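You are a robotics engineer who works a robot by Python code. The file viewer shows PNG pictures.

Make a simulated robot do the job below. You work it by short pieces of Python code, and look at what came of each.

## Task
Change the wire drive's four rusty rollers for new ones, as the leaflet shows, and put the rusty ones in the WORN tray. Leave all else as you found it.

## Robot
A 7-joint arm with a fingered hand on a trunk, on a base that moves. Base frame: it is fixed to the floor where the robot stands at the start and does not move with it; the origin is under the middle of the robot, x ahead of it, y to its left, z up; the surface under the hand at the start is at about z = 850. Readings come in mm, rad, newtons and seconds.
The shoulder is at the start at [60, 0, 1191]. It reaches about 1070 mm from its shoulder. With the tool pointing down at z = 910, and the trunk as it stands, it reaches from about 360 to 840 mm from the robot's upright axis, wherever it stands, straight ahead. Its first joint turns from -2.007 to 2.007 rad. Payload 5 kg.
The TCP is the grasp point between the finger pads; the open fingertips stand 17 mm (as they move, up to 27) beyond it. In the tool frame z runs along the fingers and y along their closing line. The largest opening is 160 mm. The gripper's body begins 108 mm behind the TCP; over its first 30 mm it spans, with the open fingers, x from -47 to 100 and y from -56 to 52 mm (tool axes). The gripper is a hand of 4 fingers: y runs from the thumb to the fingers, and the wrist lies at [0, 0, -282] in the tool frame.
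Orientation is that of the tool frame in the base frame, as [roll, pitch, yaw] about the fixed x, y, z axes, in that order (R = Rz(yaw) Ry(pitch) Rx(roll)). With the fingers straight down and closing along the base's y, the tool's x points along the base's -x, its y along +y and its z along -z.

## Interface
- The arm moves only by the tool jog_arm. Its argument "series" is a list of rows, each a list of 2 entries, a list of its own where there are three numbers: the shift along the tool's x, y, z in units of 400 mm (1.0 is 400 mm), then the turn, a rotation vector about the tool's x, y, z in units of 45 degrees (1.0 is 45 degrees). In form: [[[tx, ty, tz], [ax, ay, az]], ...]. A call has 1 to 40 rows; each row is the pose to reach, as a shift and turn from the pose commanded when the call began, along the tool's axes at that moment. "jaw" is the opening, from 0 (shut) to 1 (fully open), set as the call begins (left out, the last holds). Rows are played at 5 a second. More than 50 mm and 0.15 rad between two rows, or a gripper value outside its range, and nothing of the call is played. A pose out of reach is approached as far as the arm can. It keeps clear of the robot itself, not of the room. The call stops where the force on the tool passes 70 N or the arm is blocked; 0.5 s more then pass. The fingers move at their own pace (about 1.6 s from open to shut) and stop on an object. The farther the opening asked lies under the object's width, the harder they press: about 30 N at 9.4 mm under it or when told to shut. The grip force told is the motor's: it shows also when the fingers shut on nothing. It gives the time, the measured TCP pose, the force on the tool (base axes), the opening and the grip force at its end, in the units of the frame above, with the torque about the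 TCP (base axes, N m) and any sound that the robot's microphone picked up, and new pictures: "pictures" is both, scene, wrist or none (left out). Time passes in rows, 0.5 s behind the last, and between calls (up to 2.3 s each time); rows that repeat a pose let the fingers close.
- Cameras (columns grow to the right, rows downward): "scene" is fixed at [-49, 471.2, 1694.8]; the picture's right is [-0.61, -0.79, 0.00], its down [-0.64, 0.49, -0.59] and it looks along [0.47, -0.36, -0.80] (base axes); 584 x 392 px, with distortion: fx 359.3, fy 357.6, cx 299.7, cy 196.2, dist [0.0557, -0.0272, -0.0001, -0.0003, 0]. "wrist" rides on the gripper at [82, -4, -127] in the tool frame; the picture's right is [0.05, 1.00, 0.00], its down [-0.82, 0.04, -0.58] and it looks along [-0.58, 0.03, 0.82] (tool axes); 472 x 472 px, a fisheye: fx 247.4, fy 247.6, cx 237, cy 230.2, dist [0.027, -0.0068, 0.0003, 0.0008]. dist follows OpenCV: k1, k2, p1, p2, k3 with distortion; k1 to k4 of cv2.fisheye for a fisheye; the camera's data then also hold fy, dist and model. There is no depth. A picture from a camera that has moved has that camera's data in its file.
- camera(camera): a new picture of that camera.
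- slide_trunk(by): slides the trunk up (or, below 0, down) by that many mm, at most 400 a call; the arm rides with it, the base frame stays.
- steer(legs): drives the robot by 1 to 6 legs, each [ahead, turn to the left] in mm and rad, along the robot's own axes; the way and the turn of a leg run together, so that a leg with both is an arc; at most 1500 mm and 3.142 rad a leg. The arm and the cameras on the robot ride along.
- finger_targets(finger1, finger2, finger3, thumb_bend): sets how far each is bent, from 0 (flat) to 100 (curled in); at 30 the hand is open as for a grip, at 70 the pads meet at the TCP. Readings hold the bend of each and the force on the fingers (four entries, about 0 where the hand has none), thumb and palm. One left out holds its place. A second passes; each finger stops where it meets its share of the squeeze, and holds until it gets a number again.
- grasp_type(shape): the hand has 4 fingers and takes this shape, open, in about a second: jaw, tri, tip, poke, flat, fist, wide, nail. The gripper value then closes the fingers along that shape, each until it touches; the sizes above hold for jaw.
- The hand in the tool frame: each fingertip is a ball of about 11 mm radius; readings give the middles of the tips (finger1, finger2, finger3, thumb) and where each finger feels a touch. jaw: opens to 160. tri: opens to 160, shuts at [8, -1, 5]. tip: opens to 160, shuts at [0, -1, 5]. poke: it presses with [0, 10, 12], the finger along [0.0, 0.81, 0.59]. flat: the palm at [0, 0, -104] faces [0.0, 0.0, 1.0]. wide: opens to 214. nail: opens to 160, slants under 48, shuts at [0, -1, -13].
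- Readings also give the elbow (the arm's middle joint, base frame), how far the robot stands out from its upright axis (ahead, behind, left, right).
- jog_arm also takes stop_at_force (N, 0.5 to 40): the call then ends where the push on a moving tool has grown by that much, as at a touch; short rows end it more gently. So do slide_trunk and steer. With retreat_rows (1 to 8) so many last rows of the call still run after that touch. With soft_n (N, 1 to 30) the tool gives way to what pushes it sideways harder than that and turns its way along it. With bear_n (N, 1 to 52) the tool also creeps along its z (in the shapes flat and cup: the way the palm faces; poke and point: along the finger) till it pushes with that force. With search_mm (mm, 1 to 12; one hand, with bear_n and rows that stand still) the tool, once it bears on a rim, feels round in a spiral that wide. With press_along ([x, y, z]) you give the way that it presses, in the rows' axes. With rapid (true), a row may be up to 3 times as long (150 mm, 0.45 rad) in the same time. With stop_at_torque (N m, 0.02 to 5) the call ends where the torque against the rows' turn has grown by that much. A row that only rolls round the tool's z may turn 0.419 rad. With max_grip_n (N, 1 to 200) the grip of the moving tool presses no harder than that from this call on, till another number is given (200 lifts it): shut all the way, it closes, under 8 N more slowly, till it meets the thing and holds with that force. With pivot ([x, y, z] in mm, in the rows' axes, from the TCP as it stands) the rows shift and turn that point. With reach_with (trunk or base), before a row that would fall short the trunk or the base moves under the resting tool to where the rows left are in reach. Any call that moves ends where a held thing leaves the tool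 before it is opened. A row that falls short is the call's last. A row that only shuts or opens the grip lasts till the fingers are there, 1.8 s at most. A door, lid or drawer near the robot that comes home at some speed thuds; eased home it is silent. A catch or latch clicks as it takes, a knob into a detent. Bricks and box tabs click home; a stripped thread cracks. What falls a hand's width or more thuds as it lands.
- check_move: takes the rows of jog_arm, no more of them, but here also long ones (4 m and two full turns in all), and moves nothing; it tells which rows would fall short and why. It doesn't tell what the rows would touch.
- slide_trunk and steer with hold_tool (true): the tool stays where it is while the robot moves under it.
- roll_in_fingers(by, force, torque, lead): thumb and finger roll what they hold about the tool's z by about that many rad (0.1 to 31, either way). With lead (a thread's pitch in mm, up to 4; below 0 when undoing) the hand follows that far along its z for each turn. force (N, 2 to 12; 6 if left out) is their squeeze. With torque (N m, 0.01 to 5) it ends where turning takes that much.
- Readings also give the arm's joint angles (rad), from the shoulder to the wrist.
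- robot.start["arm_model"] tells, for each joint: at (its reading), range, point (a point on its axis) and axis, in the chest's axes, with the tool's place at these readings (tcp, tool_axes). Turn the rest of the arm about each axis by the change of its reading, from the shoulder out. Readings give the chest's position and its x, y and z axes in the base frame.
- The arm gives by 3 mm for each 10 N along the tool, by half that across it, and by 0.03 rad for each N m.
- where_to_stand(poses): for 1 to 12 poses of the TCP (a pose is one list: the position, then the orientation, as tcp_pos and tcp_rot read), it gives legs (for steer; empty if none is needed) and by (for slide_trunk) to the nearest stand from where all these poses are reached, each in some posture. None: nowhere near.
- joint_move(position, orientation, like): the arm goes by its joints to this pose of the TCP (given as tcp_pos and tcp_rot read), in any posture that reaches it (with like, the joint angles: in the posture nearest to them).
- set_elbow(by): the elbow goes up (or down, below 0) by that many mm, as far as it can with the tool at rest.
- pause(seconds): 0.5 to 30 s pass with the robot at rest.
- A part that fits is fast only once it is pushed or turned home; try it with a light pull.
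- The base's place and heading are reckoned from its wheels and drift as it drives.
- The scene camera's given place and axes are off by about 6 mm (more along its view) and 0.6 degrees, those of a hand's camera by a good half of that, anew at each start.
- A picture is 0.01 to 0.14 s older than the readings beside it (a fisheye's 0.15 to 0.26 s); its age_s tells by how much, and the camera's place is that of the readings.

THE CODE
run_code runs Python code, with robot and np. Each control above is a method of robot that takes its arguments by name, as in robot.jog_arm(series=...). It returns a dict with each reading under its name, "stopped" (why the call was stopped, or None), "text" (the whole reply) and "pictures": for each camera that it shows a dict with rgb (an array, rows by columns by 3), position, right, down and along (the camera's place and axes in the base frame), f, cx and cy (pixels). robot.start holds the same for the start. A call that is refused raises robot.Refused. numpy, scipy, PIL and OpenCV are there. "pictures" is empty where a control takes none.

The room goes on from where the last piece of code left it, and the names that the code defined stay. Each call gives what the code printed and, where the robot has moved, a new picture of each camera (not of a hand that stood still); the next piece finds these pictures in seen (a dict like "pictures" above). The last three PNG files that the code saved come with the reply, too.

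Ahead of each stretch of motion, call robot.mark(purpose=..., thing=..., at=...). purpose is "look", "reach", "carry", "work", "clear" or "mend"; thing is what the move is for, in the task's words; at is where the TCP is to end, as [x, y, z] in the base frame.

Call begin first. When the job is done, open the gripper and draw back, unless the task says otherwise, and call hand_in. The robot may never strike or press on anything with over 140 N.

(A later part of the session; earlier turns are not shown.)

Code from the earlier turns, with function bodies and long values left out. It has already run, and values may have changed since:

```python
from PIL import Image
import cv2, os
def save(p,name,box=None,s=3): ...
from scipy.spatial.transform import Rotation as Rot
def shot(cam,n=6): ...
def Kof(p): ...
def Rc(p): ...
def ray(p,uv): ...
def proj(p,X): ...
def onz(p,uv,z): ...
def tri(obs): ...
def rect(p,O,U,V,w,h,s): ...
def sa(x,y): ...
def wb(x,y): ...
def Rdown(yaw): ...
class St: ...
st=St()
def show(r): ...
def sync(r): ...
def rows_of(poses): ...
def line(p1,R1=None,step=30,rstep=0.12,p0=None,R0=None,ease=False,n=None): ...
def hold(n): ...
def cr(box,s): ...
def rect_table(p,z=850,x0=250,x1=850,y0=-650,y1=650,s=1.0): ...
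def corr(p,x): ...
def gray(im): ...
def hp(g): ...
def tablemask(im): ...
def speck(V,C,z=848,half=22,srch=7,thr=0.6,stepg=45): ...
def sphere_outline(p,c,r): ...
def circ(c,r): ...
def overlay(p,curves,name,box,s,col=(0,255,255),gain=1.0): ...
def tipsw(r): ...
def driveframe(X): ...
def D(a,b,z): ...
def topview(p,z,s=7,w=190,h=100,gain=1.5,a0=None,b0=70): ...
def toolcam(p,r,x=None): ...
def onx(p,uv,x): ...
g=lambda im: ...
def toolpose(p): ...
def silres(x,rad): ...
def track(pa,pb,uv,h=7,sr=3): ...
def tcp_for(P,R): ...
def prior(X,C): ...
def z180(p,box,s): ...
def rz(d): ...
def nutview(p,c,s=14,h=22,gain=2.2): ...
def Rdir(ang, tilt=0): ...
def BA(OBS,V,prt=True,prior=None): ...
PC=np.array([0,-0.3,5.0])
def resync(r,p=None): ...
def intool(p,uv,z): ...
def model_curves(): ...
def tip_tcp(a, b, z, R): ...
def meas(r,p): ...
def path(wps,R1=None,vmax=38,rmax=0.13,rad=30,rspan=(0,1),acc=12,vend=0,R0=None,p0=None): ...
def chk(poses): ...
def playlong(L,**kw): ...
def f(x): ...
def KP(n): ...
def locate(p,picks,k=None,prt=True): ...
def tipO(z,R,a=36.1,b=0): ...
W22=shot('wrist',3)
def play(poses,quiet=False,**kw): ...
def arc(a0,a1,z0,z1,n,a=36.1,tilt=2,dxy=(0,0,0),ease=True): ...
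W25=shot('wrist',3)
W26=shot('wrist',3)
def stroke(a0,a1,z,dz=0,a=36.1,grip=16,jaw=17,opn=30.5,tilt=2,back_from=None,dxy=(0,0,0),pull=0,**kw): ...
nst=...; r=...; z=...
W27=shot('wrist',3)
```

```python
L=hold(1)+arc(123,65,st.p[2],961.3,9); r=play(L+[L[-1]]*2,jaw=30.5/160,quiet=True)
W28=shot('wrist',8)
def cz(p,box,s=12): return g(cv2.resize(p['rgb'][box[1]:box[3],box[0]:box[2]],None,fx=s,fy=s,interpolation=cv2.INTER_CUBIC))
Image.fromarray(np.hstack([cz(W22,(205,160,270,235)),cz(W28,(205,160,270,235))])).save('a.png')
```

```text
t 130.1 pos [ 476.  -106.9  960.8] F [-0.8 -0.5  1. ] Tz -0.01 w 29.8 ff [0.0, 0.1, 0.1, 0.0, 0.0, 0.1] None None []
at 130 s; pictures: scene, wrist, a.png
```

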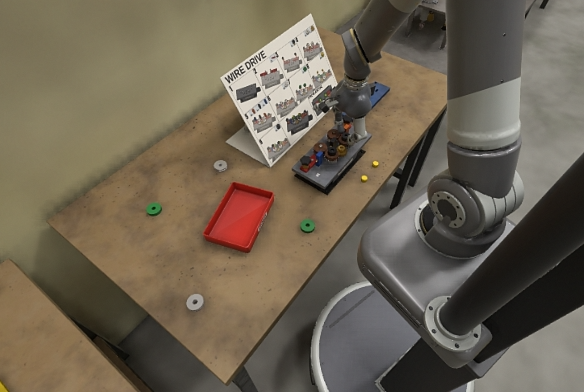

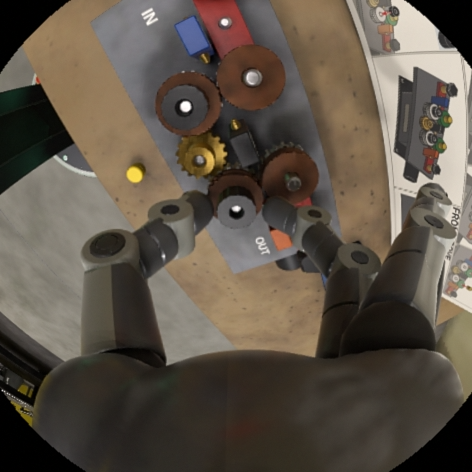

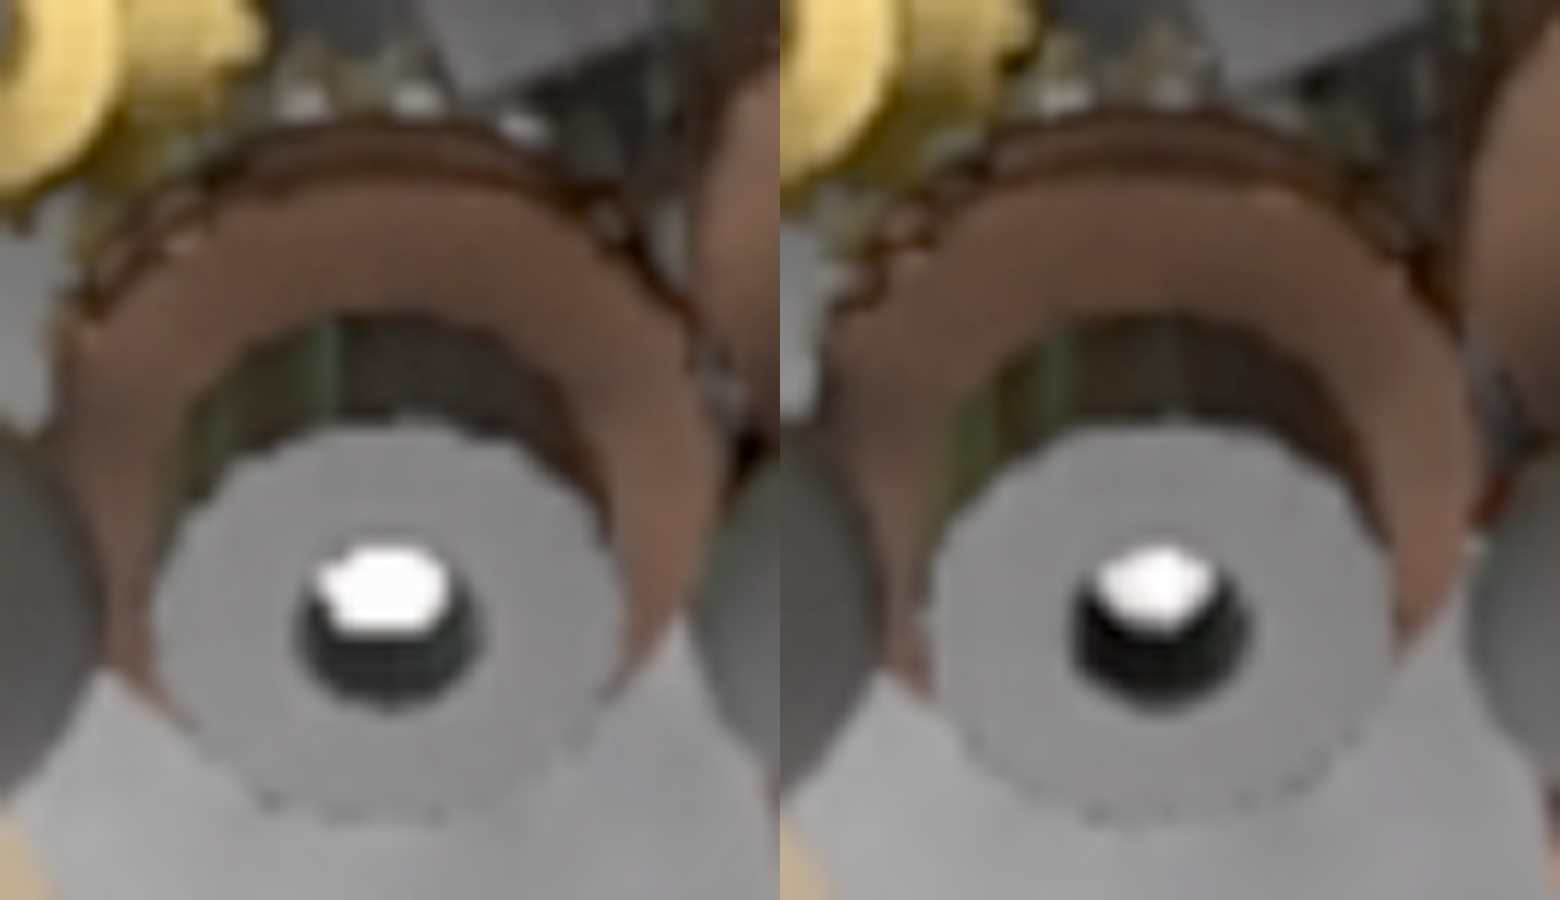

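```python
Rv=Rdir(65,0)
P,t=intool(W28,cr((205,160),12)(1162-780,625),955.1); print('nut in tool',t)
T,R,pc=locate(W28,{'nutI':(185.2,107.0),'hub':(199.7,160.3),'pinI':(252.5,77.6),'pinO':(294.5,184.2)})
save(g(W28['rgb']),'b.png',(160,50,320,280),6)
p1=tipO(976,Rv)
r=play(line(p1,Rv,n=3),quiet=True)
r=play(hold(2),jaw=16/160,max_grip_n=12); print(r['fingertips'],r['bend'])
W29=shot('wrist',3); save(g(W29['rgb']),'a.png',(160,120,340,280),7)
```

```text
nut in tool [-0.05 -1.07  4.68]
res [[-0.5, 0.4], [0.4, 0.5], [0.9, -0.6], [-0.9, -0.4]] 
tool [ 474.75 -108.18  962.02] drive uv [35.82  0.86] pic [ 474.24 -106.99  959.82] true-cmd [0.63 0.52 0.72] rpy [   2.11    0.19 -100.01]
t 131.8 pos [ 474.6 -106.7  973.9] F [ 0.2  0.5 -0.1] Tz -0.01 w 29.7 ff [0.0, 0.0, 0.0, 0.0, 0.1, 0.0] None None []
t 133.1 pos [ 475.4 -106.7  975.4] rpy [   0.44    0.17 -100.02] F [1.  0.  0.8] T [-0.01  0.01  0.  ] w 14.4 gf 0.0 ff [0.0, 0.0, 0.0, 0.1, 0.0, 0.1] stop None
   | mean force: [-0.08, 0.23, 0.18]
   | joints allow a turn about the tool's z of: [5.411, -3.316]
[[30.7, 123.9, -14.7], [0.2, 14.6, 4.8], [-30.5, 124.1, -14.2], [0.0, -19.4, 4.6]] [3.0, 68.0, 3.0, 66.0]
at 133 s; pictures: scene, wrist, b.png, a.png
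```

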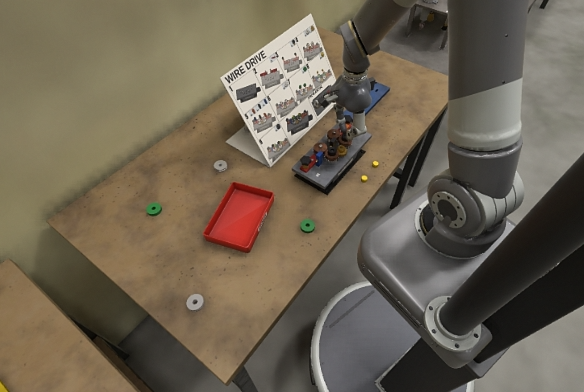

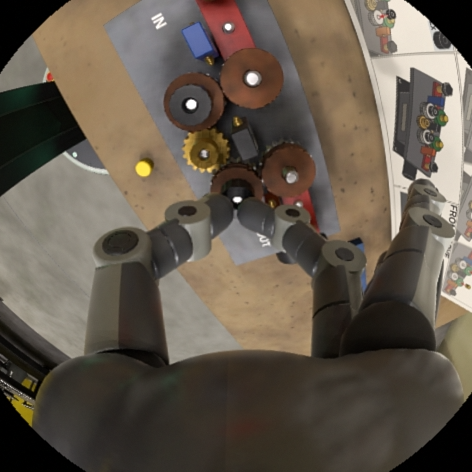

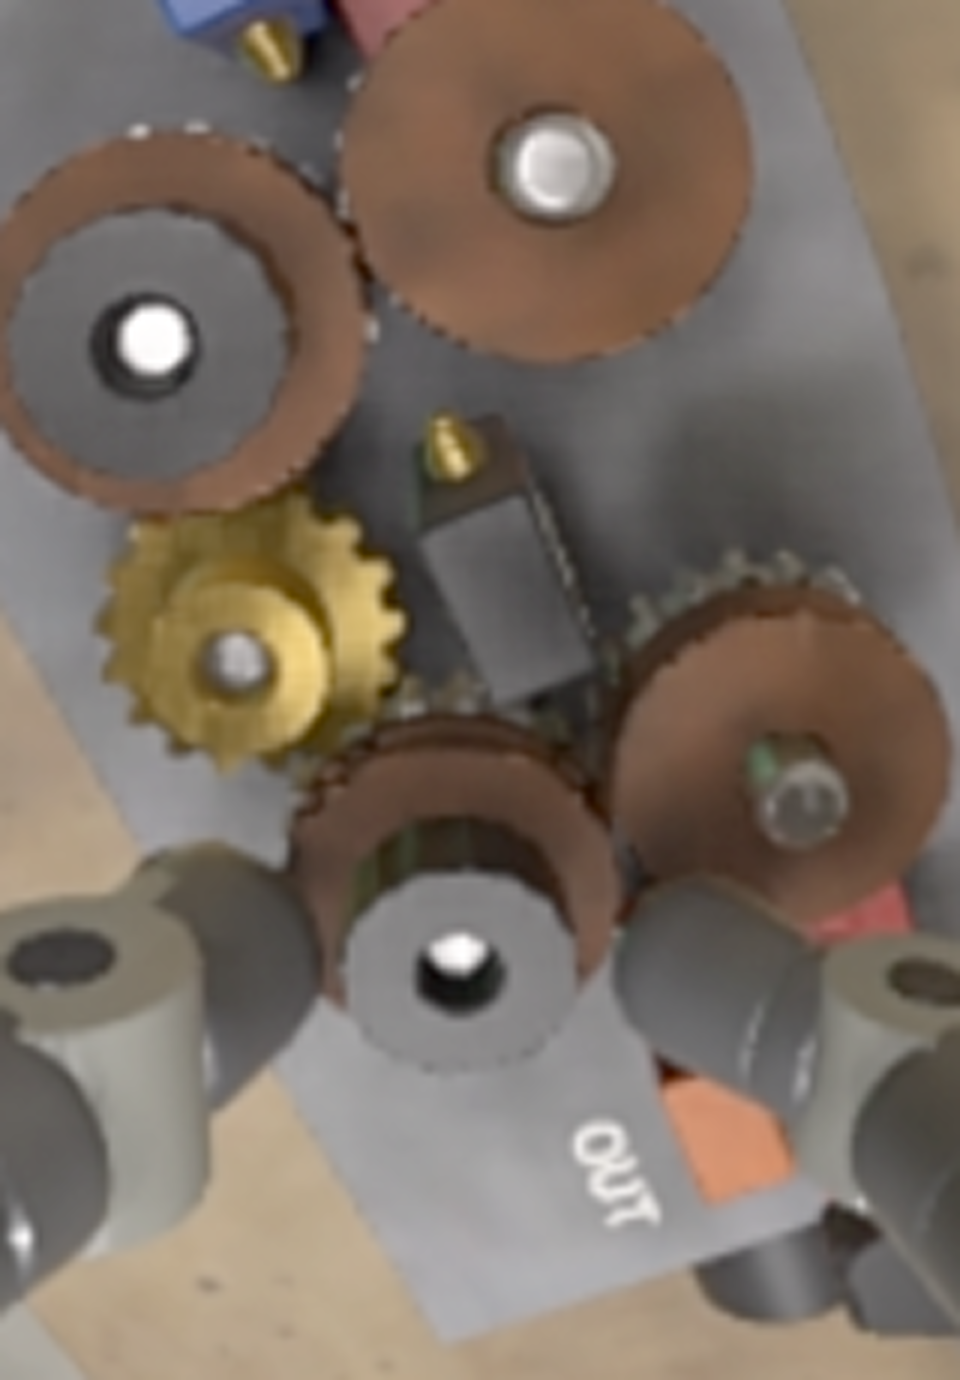

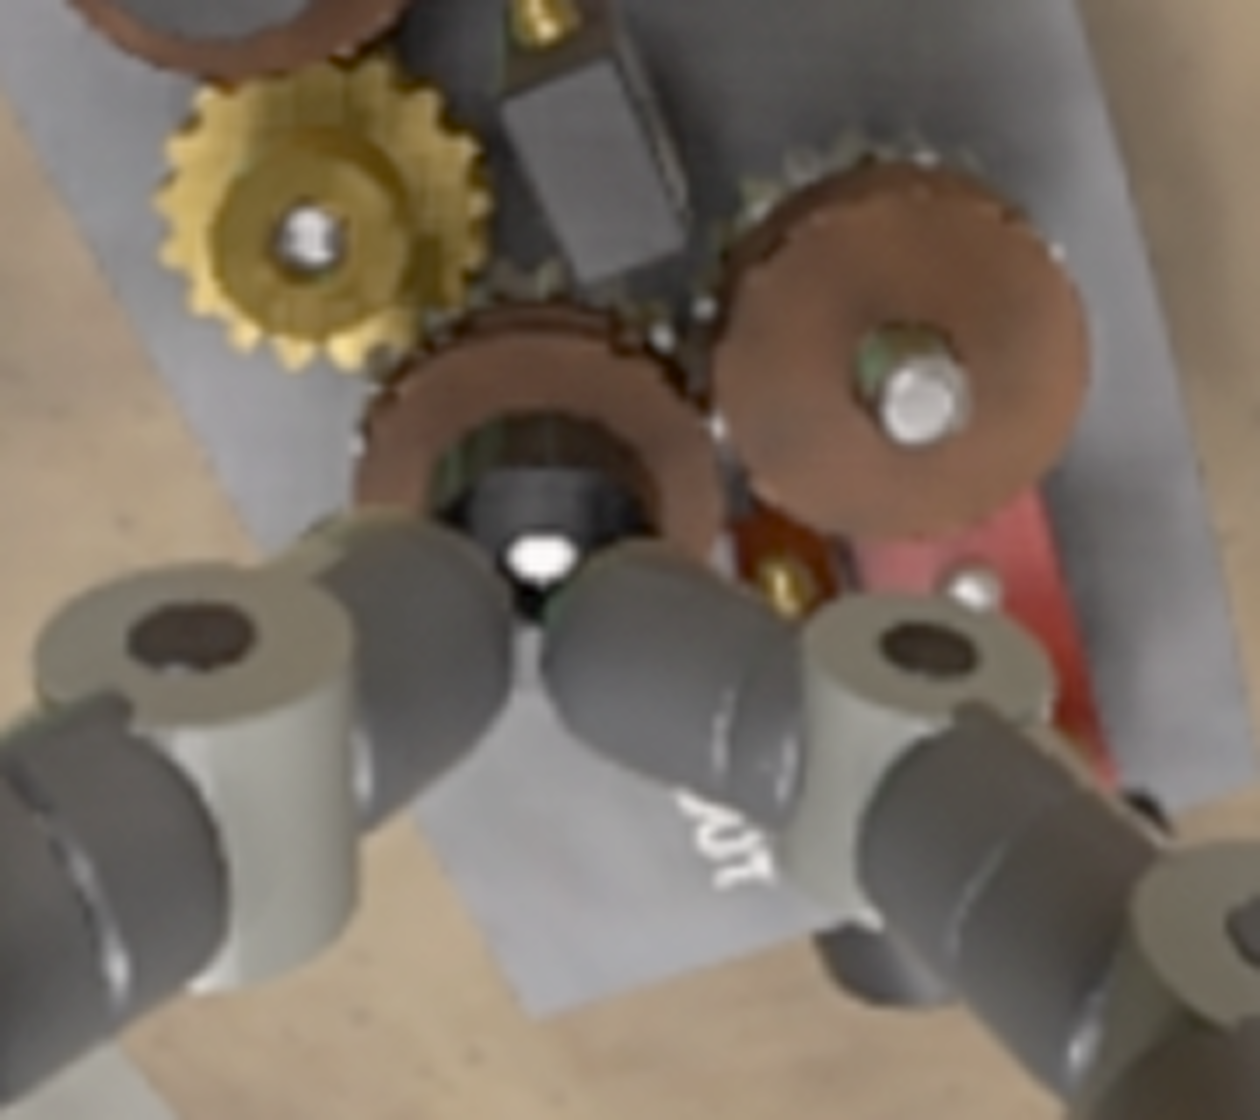

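```python
d=np.array([-0.6,-0.4,0])
p2=tipO(965,Rv)+d
r=play(line(p2,step=1.1),stop_at_force=4.5); print(r['fingertips'],r['bend'])
W30=shot('wrist',3); save(g(W30['rgb']),'a.png',(160,120,340,280),7)
```

```text
t 135.2 pos [ 473.2 -107.5  971. ] rpy [   0.44    0.23 -100.02] F [ 0.5 -0.4  1.2] T [ 0.01 -0.01  0.  ] w 15.6 gf 0.0 ff [0.0, 1.9, 0.0, 0.1, 1.0, 0.0] stop stopped in row 8: the force on the tool changed by as much as was asked; the commanded pose now lies on the row's line, as far along as the tool got
   | touch: [-, [1.1, 11.6, 13.3], -, [-0.4, -12.6, 12.7]]
   | joints allow a turn about the tool's z of: [5.411, -3.316]
   | stopped in row 8: the force on the tool changed by as much as was asked; the commanded pose now lies on the row's line, as far along as the tool got
[[30.4, 124.3, -14.8], [-0.3, 19.2, 6.9], [-29.8, 124.2, -14.9], [-0.2, -20.5, 4.6]] [2.0, 66.0, 2.0, 66.0]
at 135 s; pictures: scene, wrist, a.png
```

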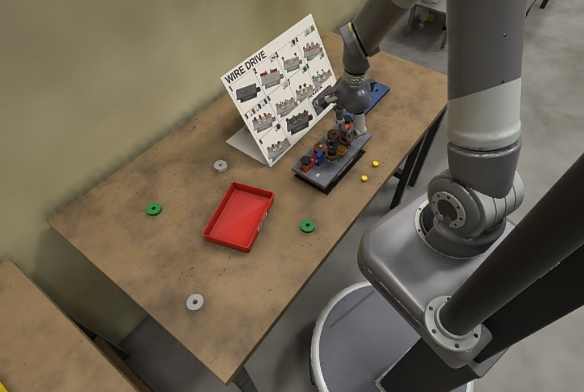

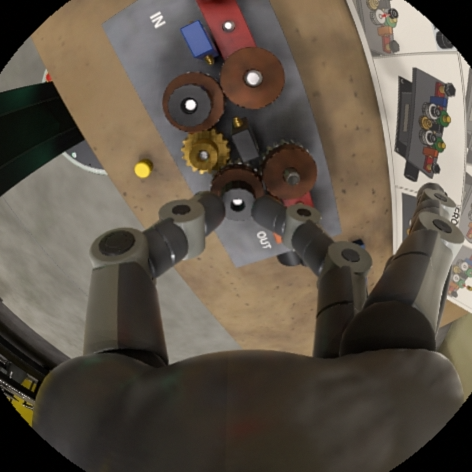

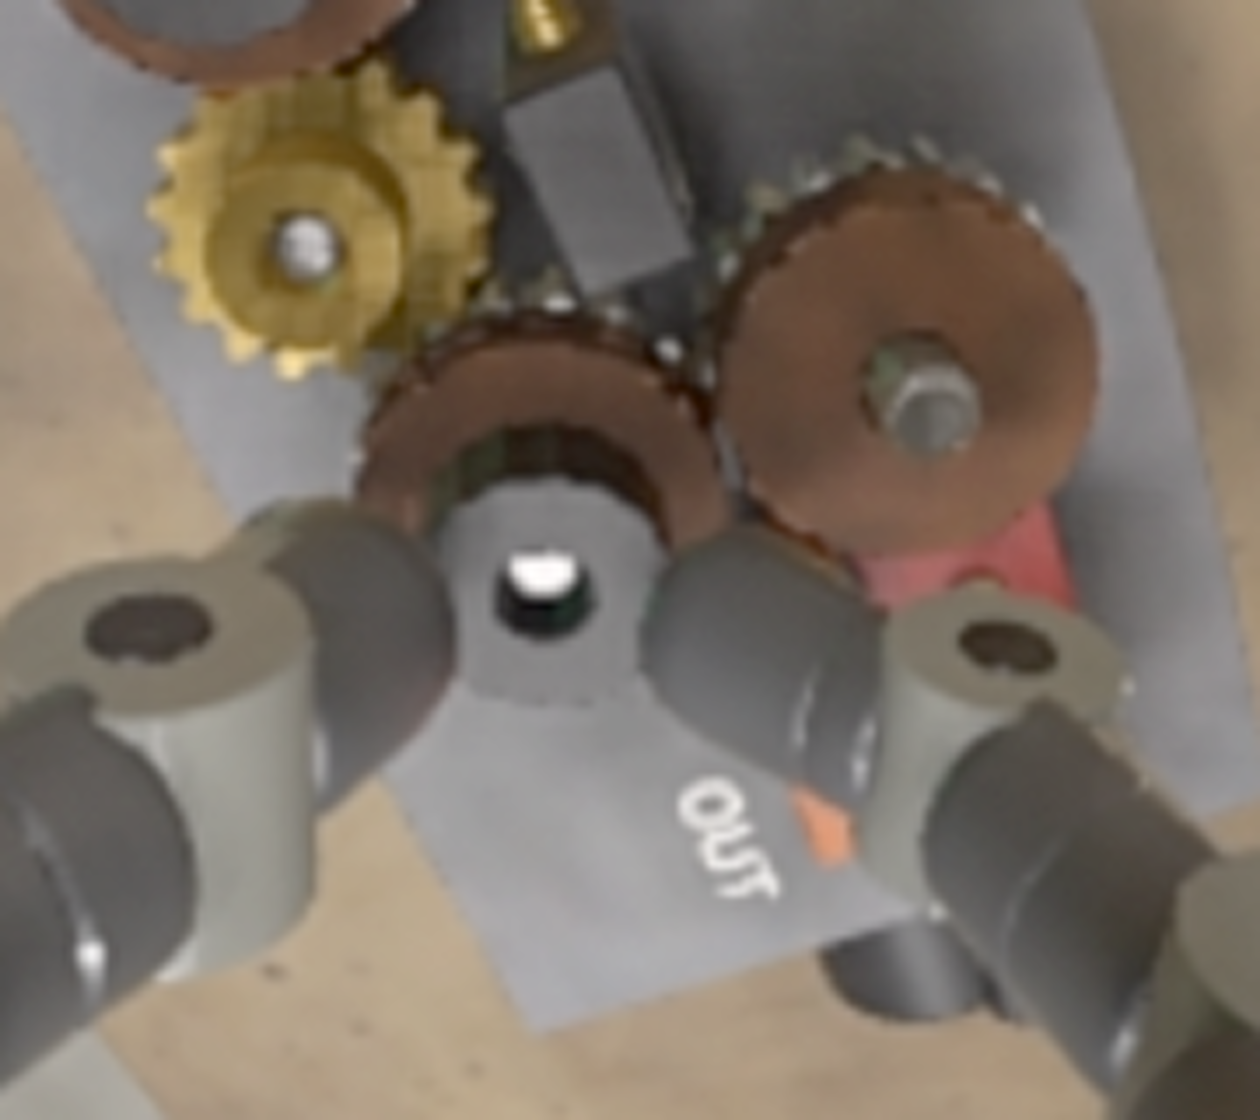

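```python
PC0=PC.copy()
def spin(a0,a1,z0,z1,a=36.1,dxy=(0,0,0),rate=13):
    n=int(np.ceil(abs(a1-a0)/rate))+2; t=np.arange(1,n+1)/n
    w=np.minimum(1,np.minimum(np.arange(1,n+1),np.arange(n,0,-1))/3.); s=np.cumsum(w)/w.sum()
    return [(D(a,0,z0+(z1-z0)*x)+dxy,Rdir(a0+(a1-a0)*x,0)) for x in s]
def playb(L,**kw):
    r=play(L,**kw)
    if not r['stopped']: st.R=L[-1][1]; st.p=np.array([L[-1][0][0],L[-1][0][1],r['tcp_pos'][2]+0.3*r['contact_force'][2]*-1])
    return r
dxy=np.array([st.p[0],st.p[1],0])-D(36.1,0,0); print(dxy,st.p)
z=st.p[2]-1.2
r=playb([(np.r_[st.p[:2],z],st.R)]*2+spin(65,205,z,z,dxy=dxy),bear_n=6,stop_at_torque=0.25); print(r['fingertips'],r['joint angles'],st.p)
W31=shot('wrist',3); save(g(W31['rgb']),'a.png',(160,120,340,280),7)
```

```text
[ 0.02 -0.23  0.  ] [ 474.02 -108.91  971.  ]
t 138.7 pos [ 473.4 -105.4  969.7] rpy [ 0.03 -0.06 40.03] F [-2.2  0.1  6.5] T [ 0.04  0.05 -0.07] w 16.6 gf 0.1 ff [0.0, 5.1, 0.0, 0.1, 3.0, 0.0] stop None
   | touch: [-, [1.1, 13.1, 11.5], -, [-0.2, -14.8, 12.1]]
   | joints allow a turn about the tool's z of: [6.283, -0.873]
[[30.4, 124.3, -14.8], [-0.3, 19.2, 6.9], [-29.8, 124.2, -14.9], [-0.2, -20.5, 4.6]] [0.555, 0.346, 0.335, 2.175, -0.377, 0.749, -2.552] [ 474.02 -108.91  967.75]
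at 139 s; pictures: scene, wrist, a.png
```

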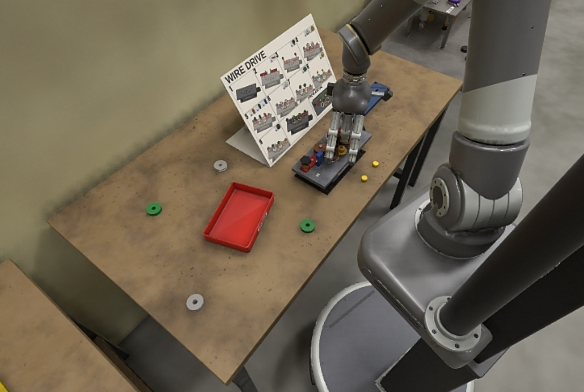

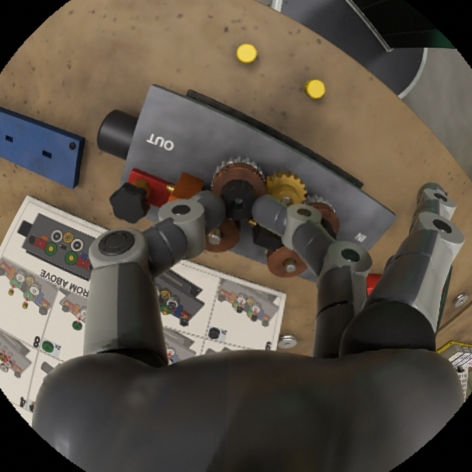

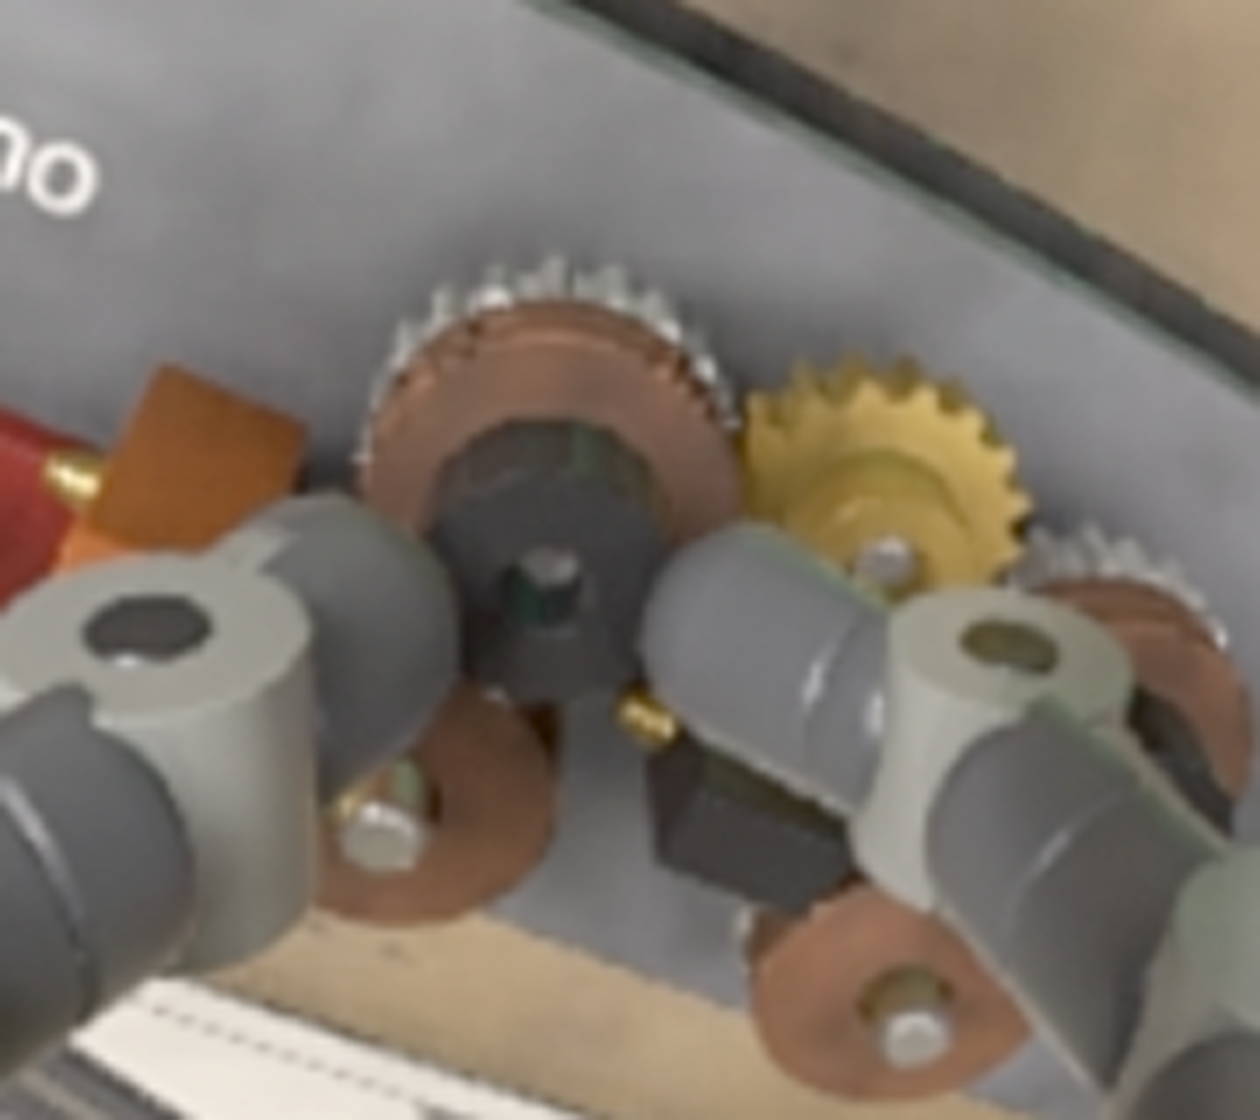

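```python
def longstroke(a_from,a0,a1,ztouch,a=36.1,dxy=(0,0,0),bear=6,lift=5,tq=0.25,rate=15):
    zc=st.p[2]; up=ztouch+lift
    L=[(np.r_[st.p[:2],(zc+up)/2],st.R),(np.r_[st.p[:2],up],st.R)]+spin(a_from,a0,up,up,a=a,dxy=dxy,rate=20)
    L+=[(L[-1][0]-[0,0,lift*f],L[-1][1]) for f in(0.6,1.0)]
    play(L,quiet=True)
    z=ztouch-1.2; S=spin(a0,a1,z,z,a=a,dxy=dxy,rate=rate)
    return playb([(np.r_[st.p[:2],z],st.R)]*3+S+[S[-1]]*2,bear_n=bear,stop_at_torque=tq,quiet=True)
r=longstroke(205,-110,205,971.3,dxy=dxy); print(r['joint angles'])
W32=shot('wrist',6)
Image.fromarray(np.hstack([cz(W31,(205,150,270,230)),cz(W32,(205,150,270,230))])).save('a.png')
```

```text
t 143.5 pos [ 475.6 -107.1  973.4] F [-1.2  1.1  2.2] Tz -0.02 w 17.1 ff [0.0, 1.7, 0.0, 0.0, 0.0, 0.0] [None, [0.5, 13.1, 13.5], None, None] None []
t 149.4 pos [ 474.6 -107.5  968.1] F [-3.5 -1.4  5.7] Tz -0.02 w 20.2 ff [0.1, 5.7, 0.0, 0.0, 6.8, 0.0] [None, [1.5, 12.9, 9.2], None, [-1.1, -13.2, 9.6]] None []
[0.621, 0.354, 0.412, 2.182, -0.428, 0.744, -2.51]
at 149 s; pictures: scene, wrist, a.png
```

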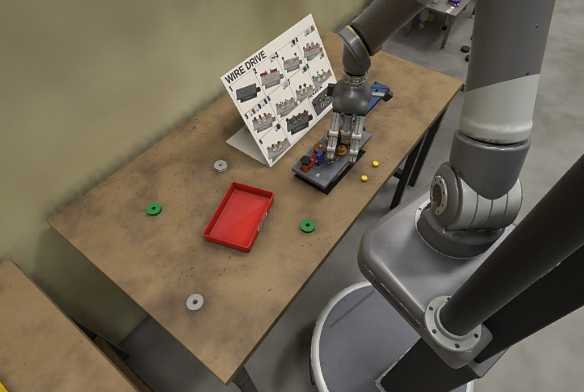

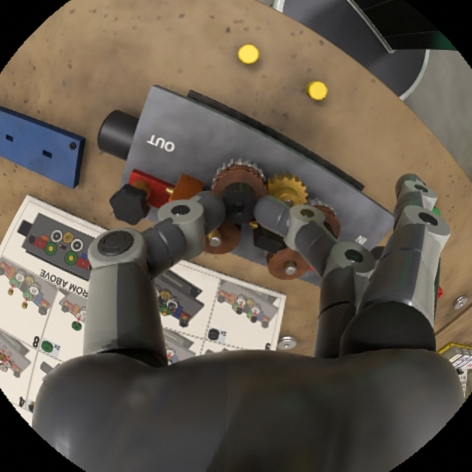

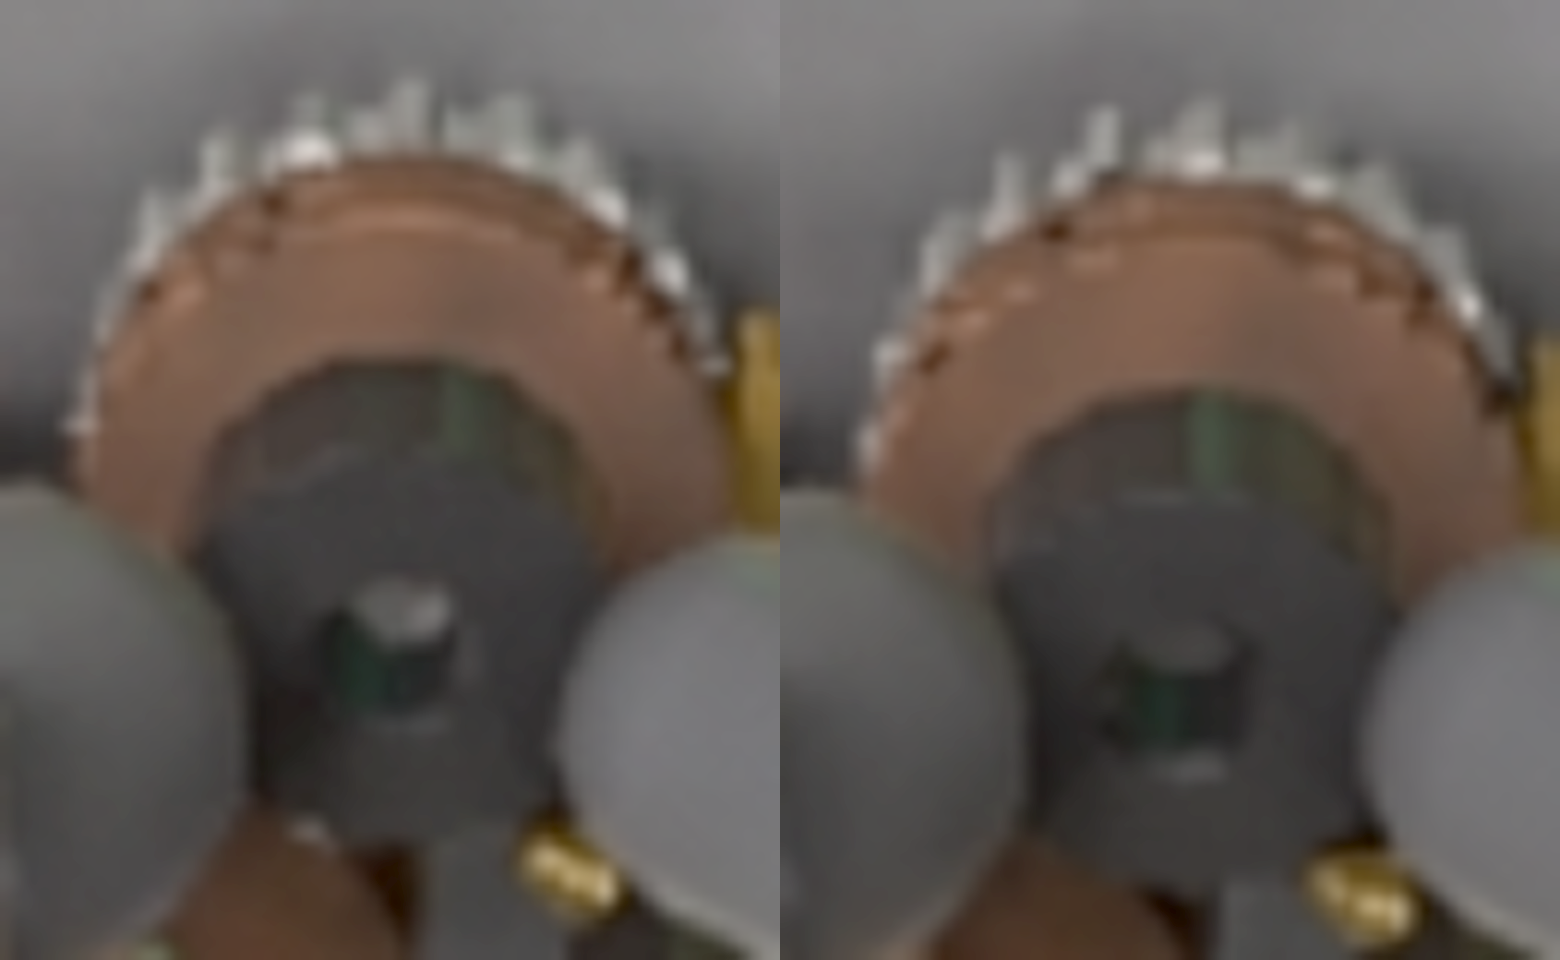

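```python
r=play(line(np.r_[st.p[:2],978],n=5),quiet=True); print(r['fingertips'])
W33=shot('wrist',3); save(g(W33['rgb']),'a.png',(160,120,340,280),7)
```

```text
t 150.9 pos [ 474.2 -105.1  975.5] F [0.1 0.9 0.5] Tz 0.04 w 15.4 ff [0.0, 0.1, 0.0, 0.0, 0.0, 0.0] None stopped in row 5: the held thing left the tool; the commanded pose is now the measured one []
[[29.9, 124.1, -13.9], [-0.4, 18.4, 6.0], [-29.4, 124.0, -13.4], [0.4, -19.8, 3.9]]
at 151 s; pictures: scene, wrist, a.png
```

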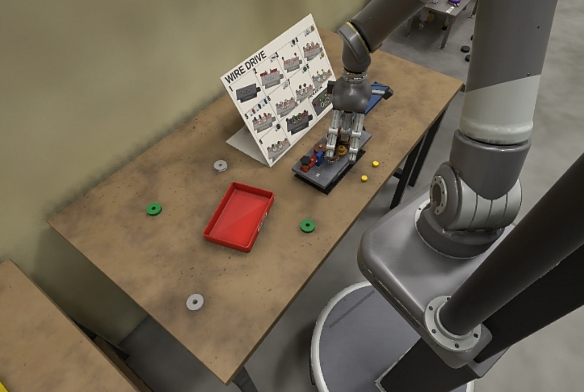

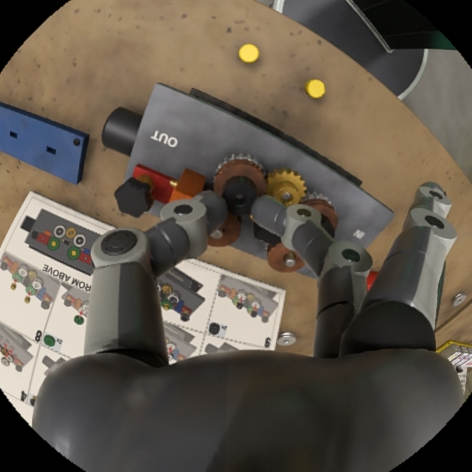

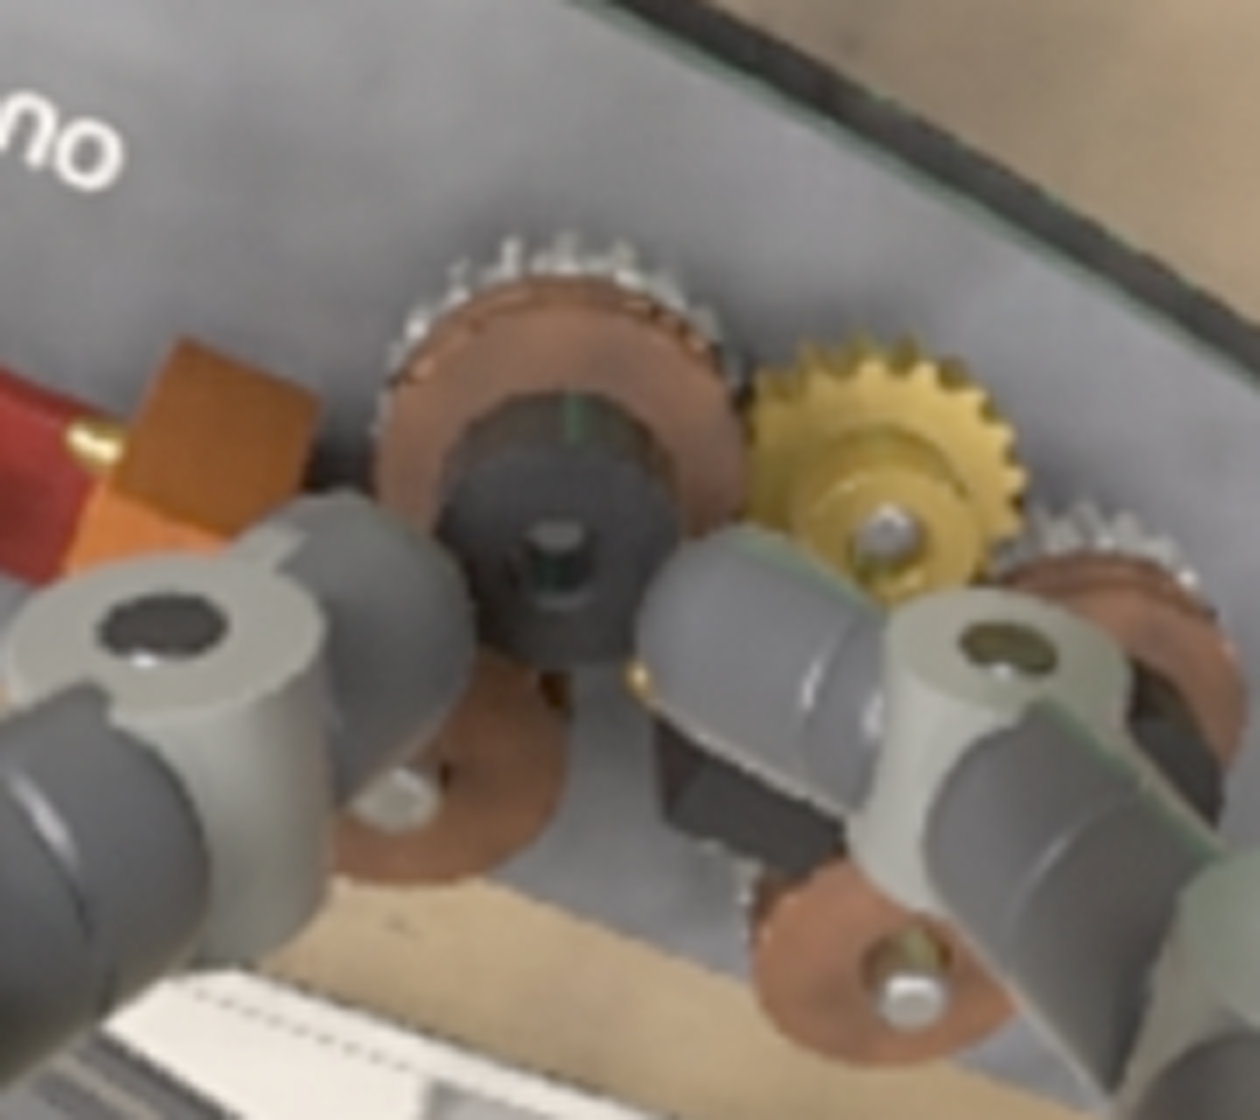

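```python
P,t=intool(W33,cr((160,120),7)(557,552),956.8); print('nut in tool',t)
# take the nut's place from the picture: the present command is this far from the nut's axis
Rc_=Rot.from_euler('xyz',st.last['tcp_rot']); st.R=Rc_
e=Rc_.apply([t[0],t[1]+0.3,0]); st.p=np.r_[D(36.1,0,0)[:2]-e[:2],975.5]; print(st.p)
def cycle(a_from,a0,a1,zg,a=36.1,dxy=(0,0,0),dz=1.0,up=7.5,rate=15,tq=0.25):
    L=spin(a_from,a0,st.p[2],zg+up,a=a,dxy=dxy,rate=20)
    L+=[(L[-1][0]-[0,0,up*f],L[-1][1]) for f in(0.5,0.8,1.0,1.0)]
    play(L,quiet=True)
    S=spin(a0,a1,zg,zg+dz,a=a,dxy=dxy,rate=rate)
    return play(S+[S[-1]],stop_at_torque=tq,quiet=True)
r=cycle(205,-110,205,969.3); print(r['fingertips'])
W34=shot('wrist',4)
r=play(line(np.r_[st.p[:2],979],n=5),quiet=True); print(r['fingertips'])
W35=shot('wrist',4)
Image.fromarray(np.hstack([cz(W34,(205,150,270,230)),cz(W35,(205,150,270,230))])).save('a.png')
```

```text
nut in tool [ 1.74  0.65 19.45]
[ 475.94 -108.29  975.5 ]
t 155.6 pos [ 473.  -106.3  972. ] F [-0.1  0.3  4.6] Tz -0.01 w 16.6 ff [0.0, 1.5, 0.1, 0.0, 2.3, 0.1] [None, [-0.3, 12.0, 13.3], None, [0.8, -13.5, 13.8]] None []
t 160.6 pos [ 473.2 -106.4  972.8] F [0.6 1.  5.3] Tz 0.01 w 14.9 ff [0.1, 5.3, 0.1, 0.0, 4.4, 0.0] [None, [-1.4, 12.4, 11.8], None, [-0.1, -13.8, 12.3]] None []
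[[30.3, 124.6, -14.6], [0.6, 18.5, 6.5], [-29.6, 123.4, -14.7], [-0.4, -20.9, 4.0]]
t 161.8 pos [ 471.9 -106.5  979.5] F [-0.4  0.2  0.2] Tz -0.02 w 16.4 ff [0.0, 0.0, 0.0, 0.0, 0.1, 0.0] None None []
[[30.3, 124.6, -14.6], [0.6, 18.5, 6.5], [-29.6, 123.4, -14.7], [0.3, -20.2, 4.6]]
at 162 s; pictures: scene, wrist, a.png
```

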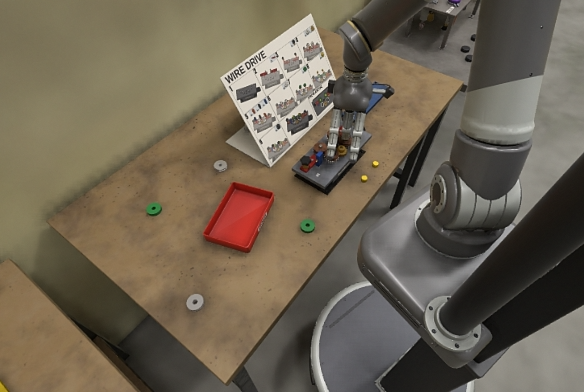

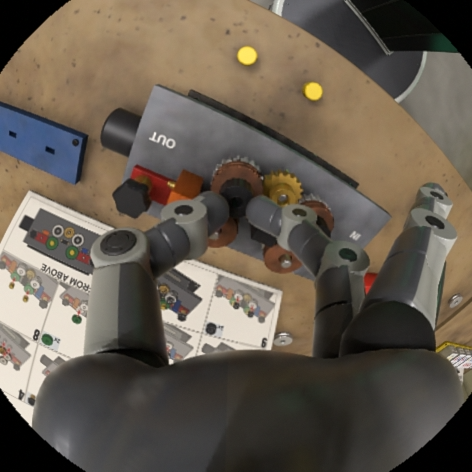

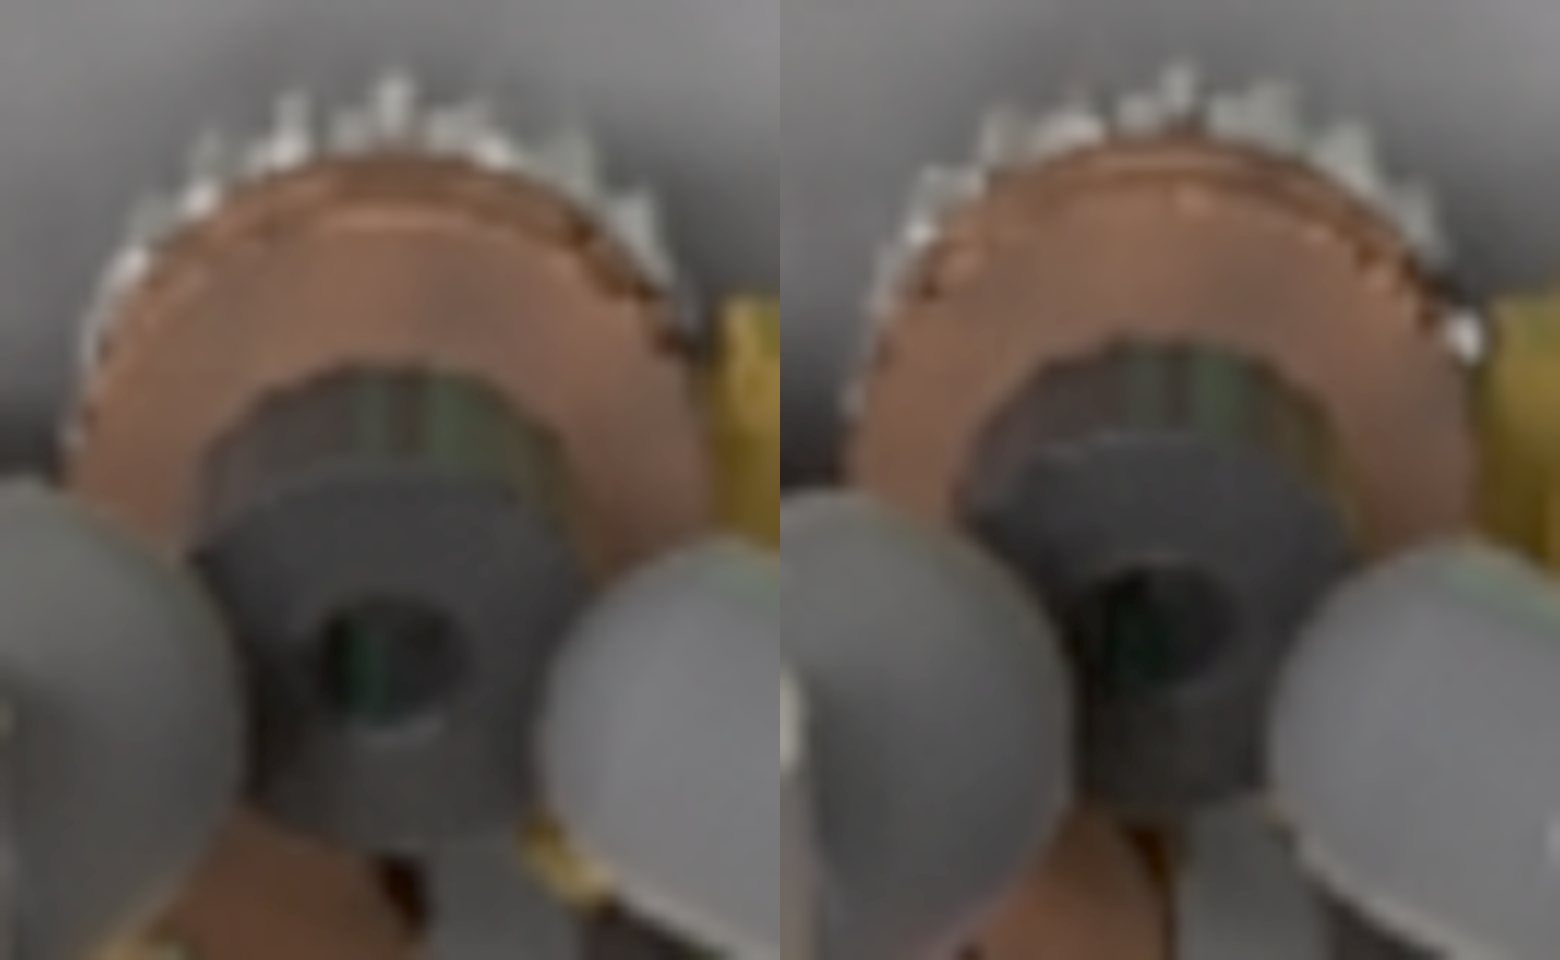

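```python
L=spin(205,105,979,976,rate=20); L+=line(L[-1][0]-[0,0,12],L[-1][1],p0=L[-1][0],R0=L[-1][1],n=3)
r=play(L+[L[-1]],jaw=31/160,quiet=True)
W36=shot('wrist',4)
r=play(hold(2),jaw=18/160,max_grip_n=10,quiet=True)
r=play(line(st.p+[0,0,14],step=1.4),stop_at_force=3.5,quiet=True); print(r['fingertips'])
W37=shot('wrist',4)
Image.fromarray(np.hstack([cz(W36,(205,150,270,240)),cz(W37,(205,150,270,240))])).save('a.png')
```

```text
t 164.2 pos [ 471.5 -105.9  962.9] F [-0.6  0.  -0.2] Tz -0.03 w 32.1 ff [0.0, 0.0, 0.0, 0.0, 0.0, 0.0] None None []
t 165.7 pos [ 473.2 -106.7  962.4] F [ 1.8  1.6 -0.4] Tz -0.04 w 22.4 ff [0.0, 9.4, 0.0, 0.0, 6.8, 0.0] [None, [-0.3, 12.5, 6.5], None, [-0.5, -11.6, 3.2]] None []
t 166.8 pos [ 473.5 -106.5  962.8] F [0.8 1.1 0.5] Tz -0.01 w 21.4 ff [0.1, 9.1, 0.0, 0.0, 8.0, 0.0] [None, [0.4, 13.2, 6.9], None, [-1.1, -13.2, 3.4]] stopped in row 3: the force on the tool changed by as much as was asked; the commanded pose now lies on the row's line, as far along as the tool got []
[[29.9, 96.0, 3.5], [-0.2, 21.7, 7.1], [-30.1, 98.2, 4.2], [-0.3, -23.1, 3.5]]
at 167 s; pictures: scene, wrist, a.png
```

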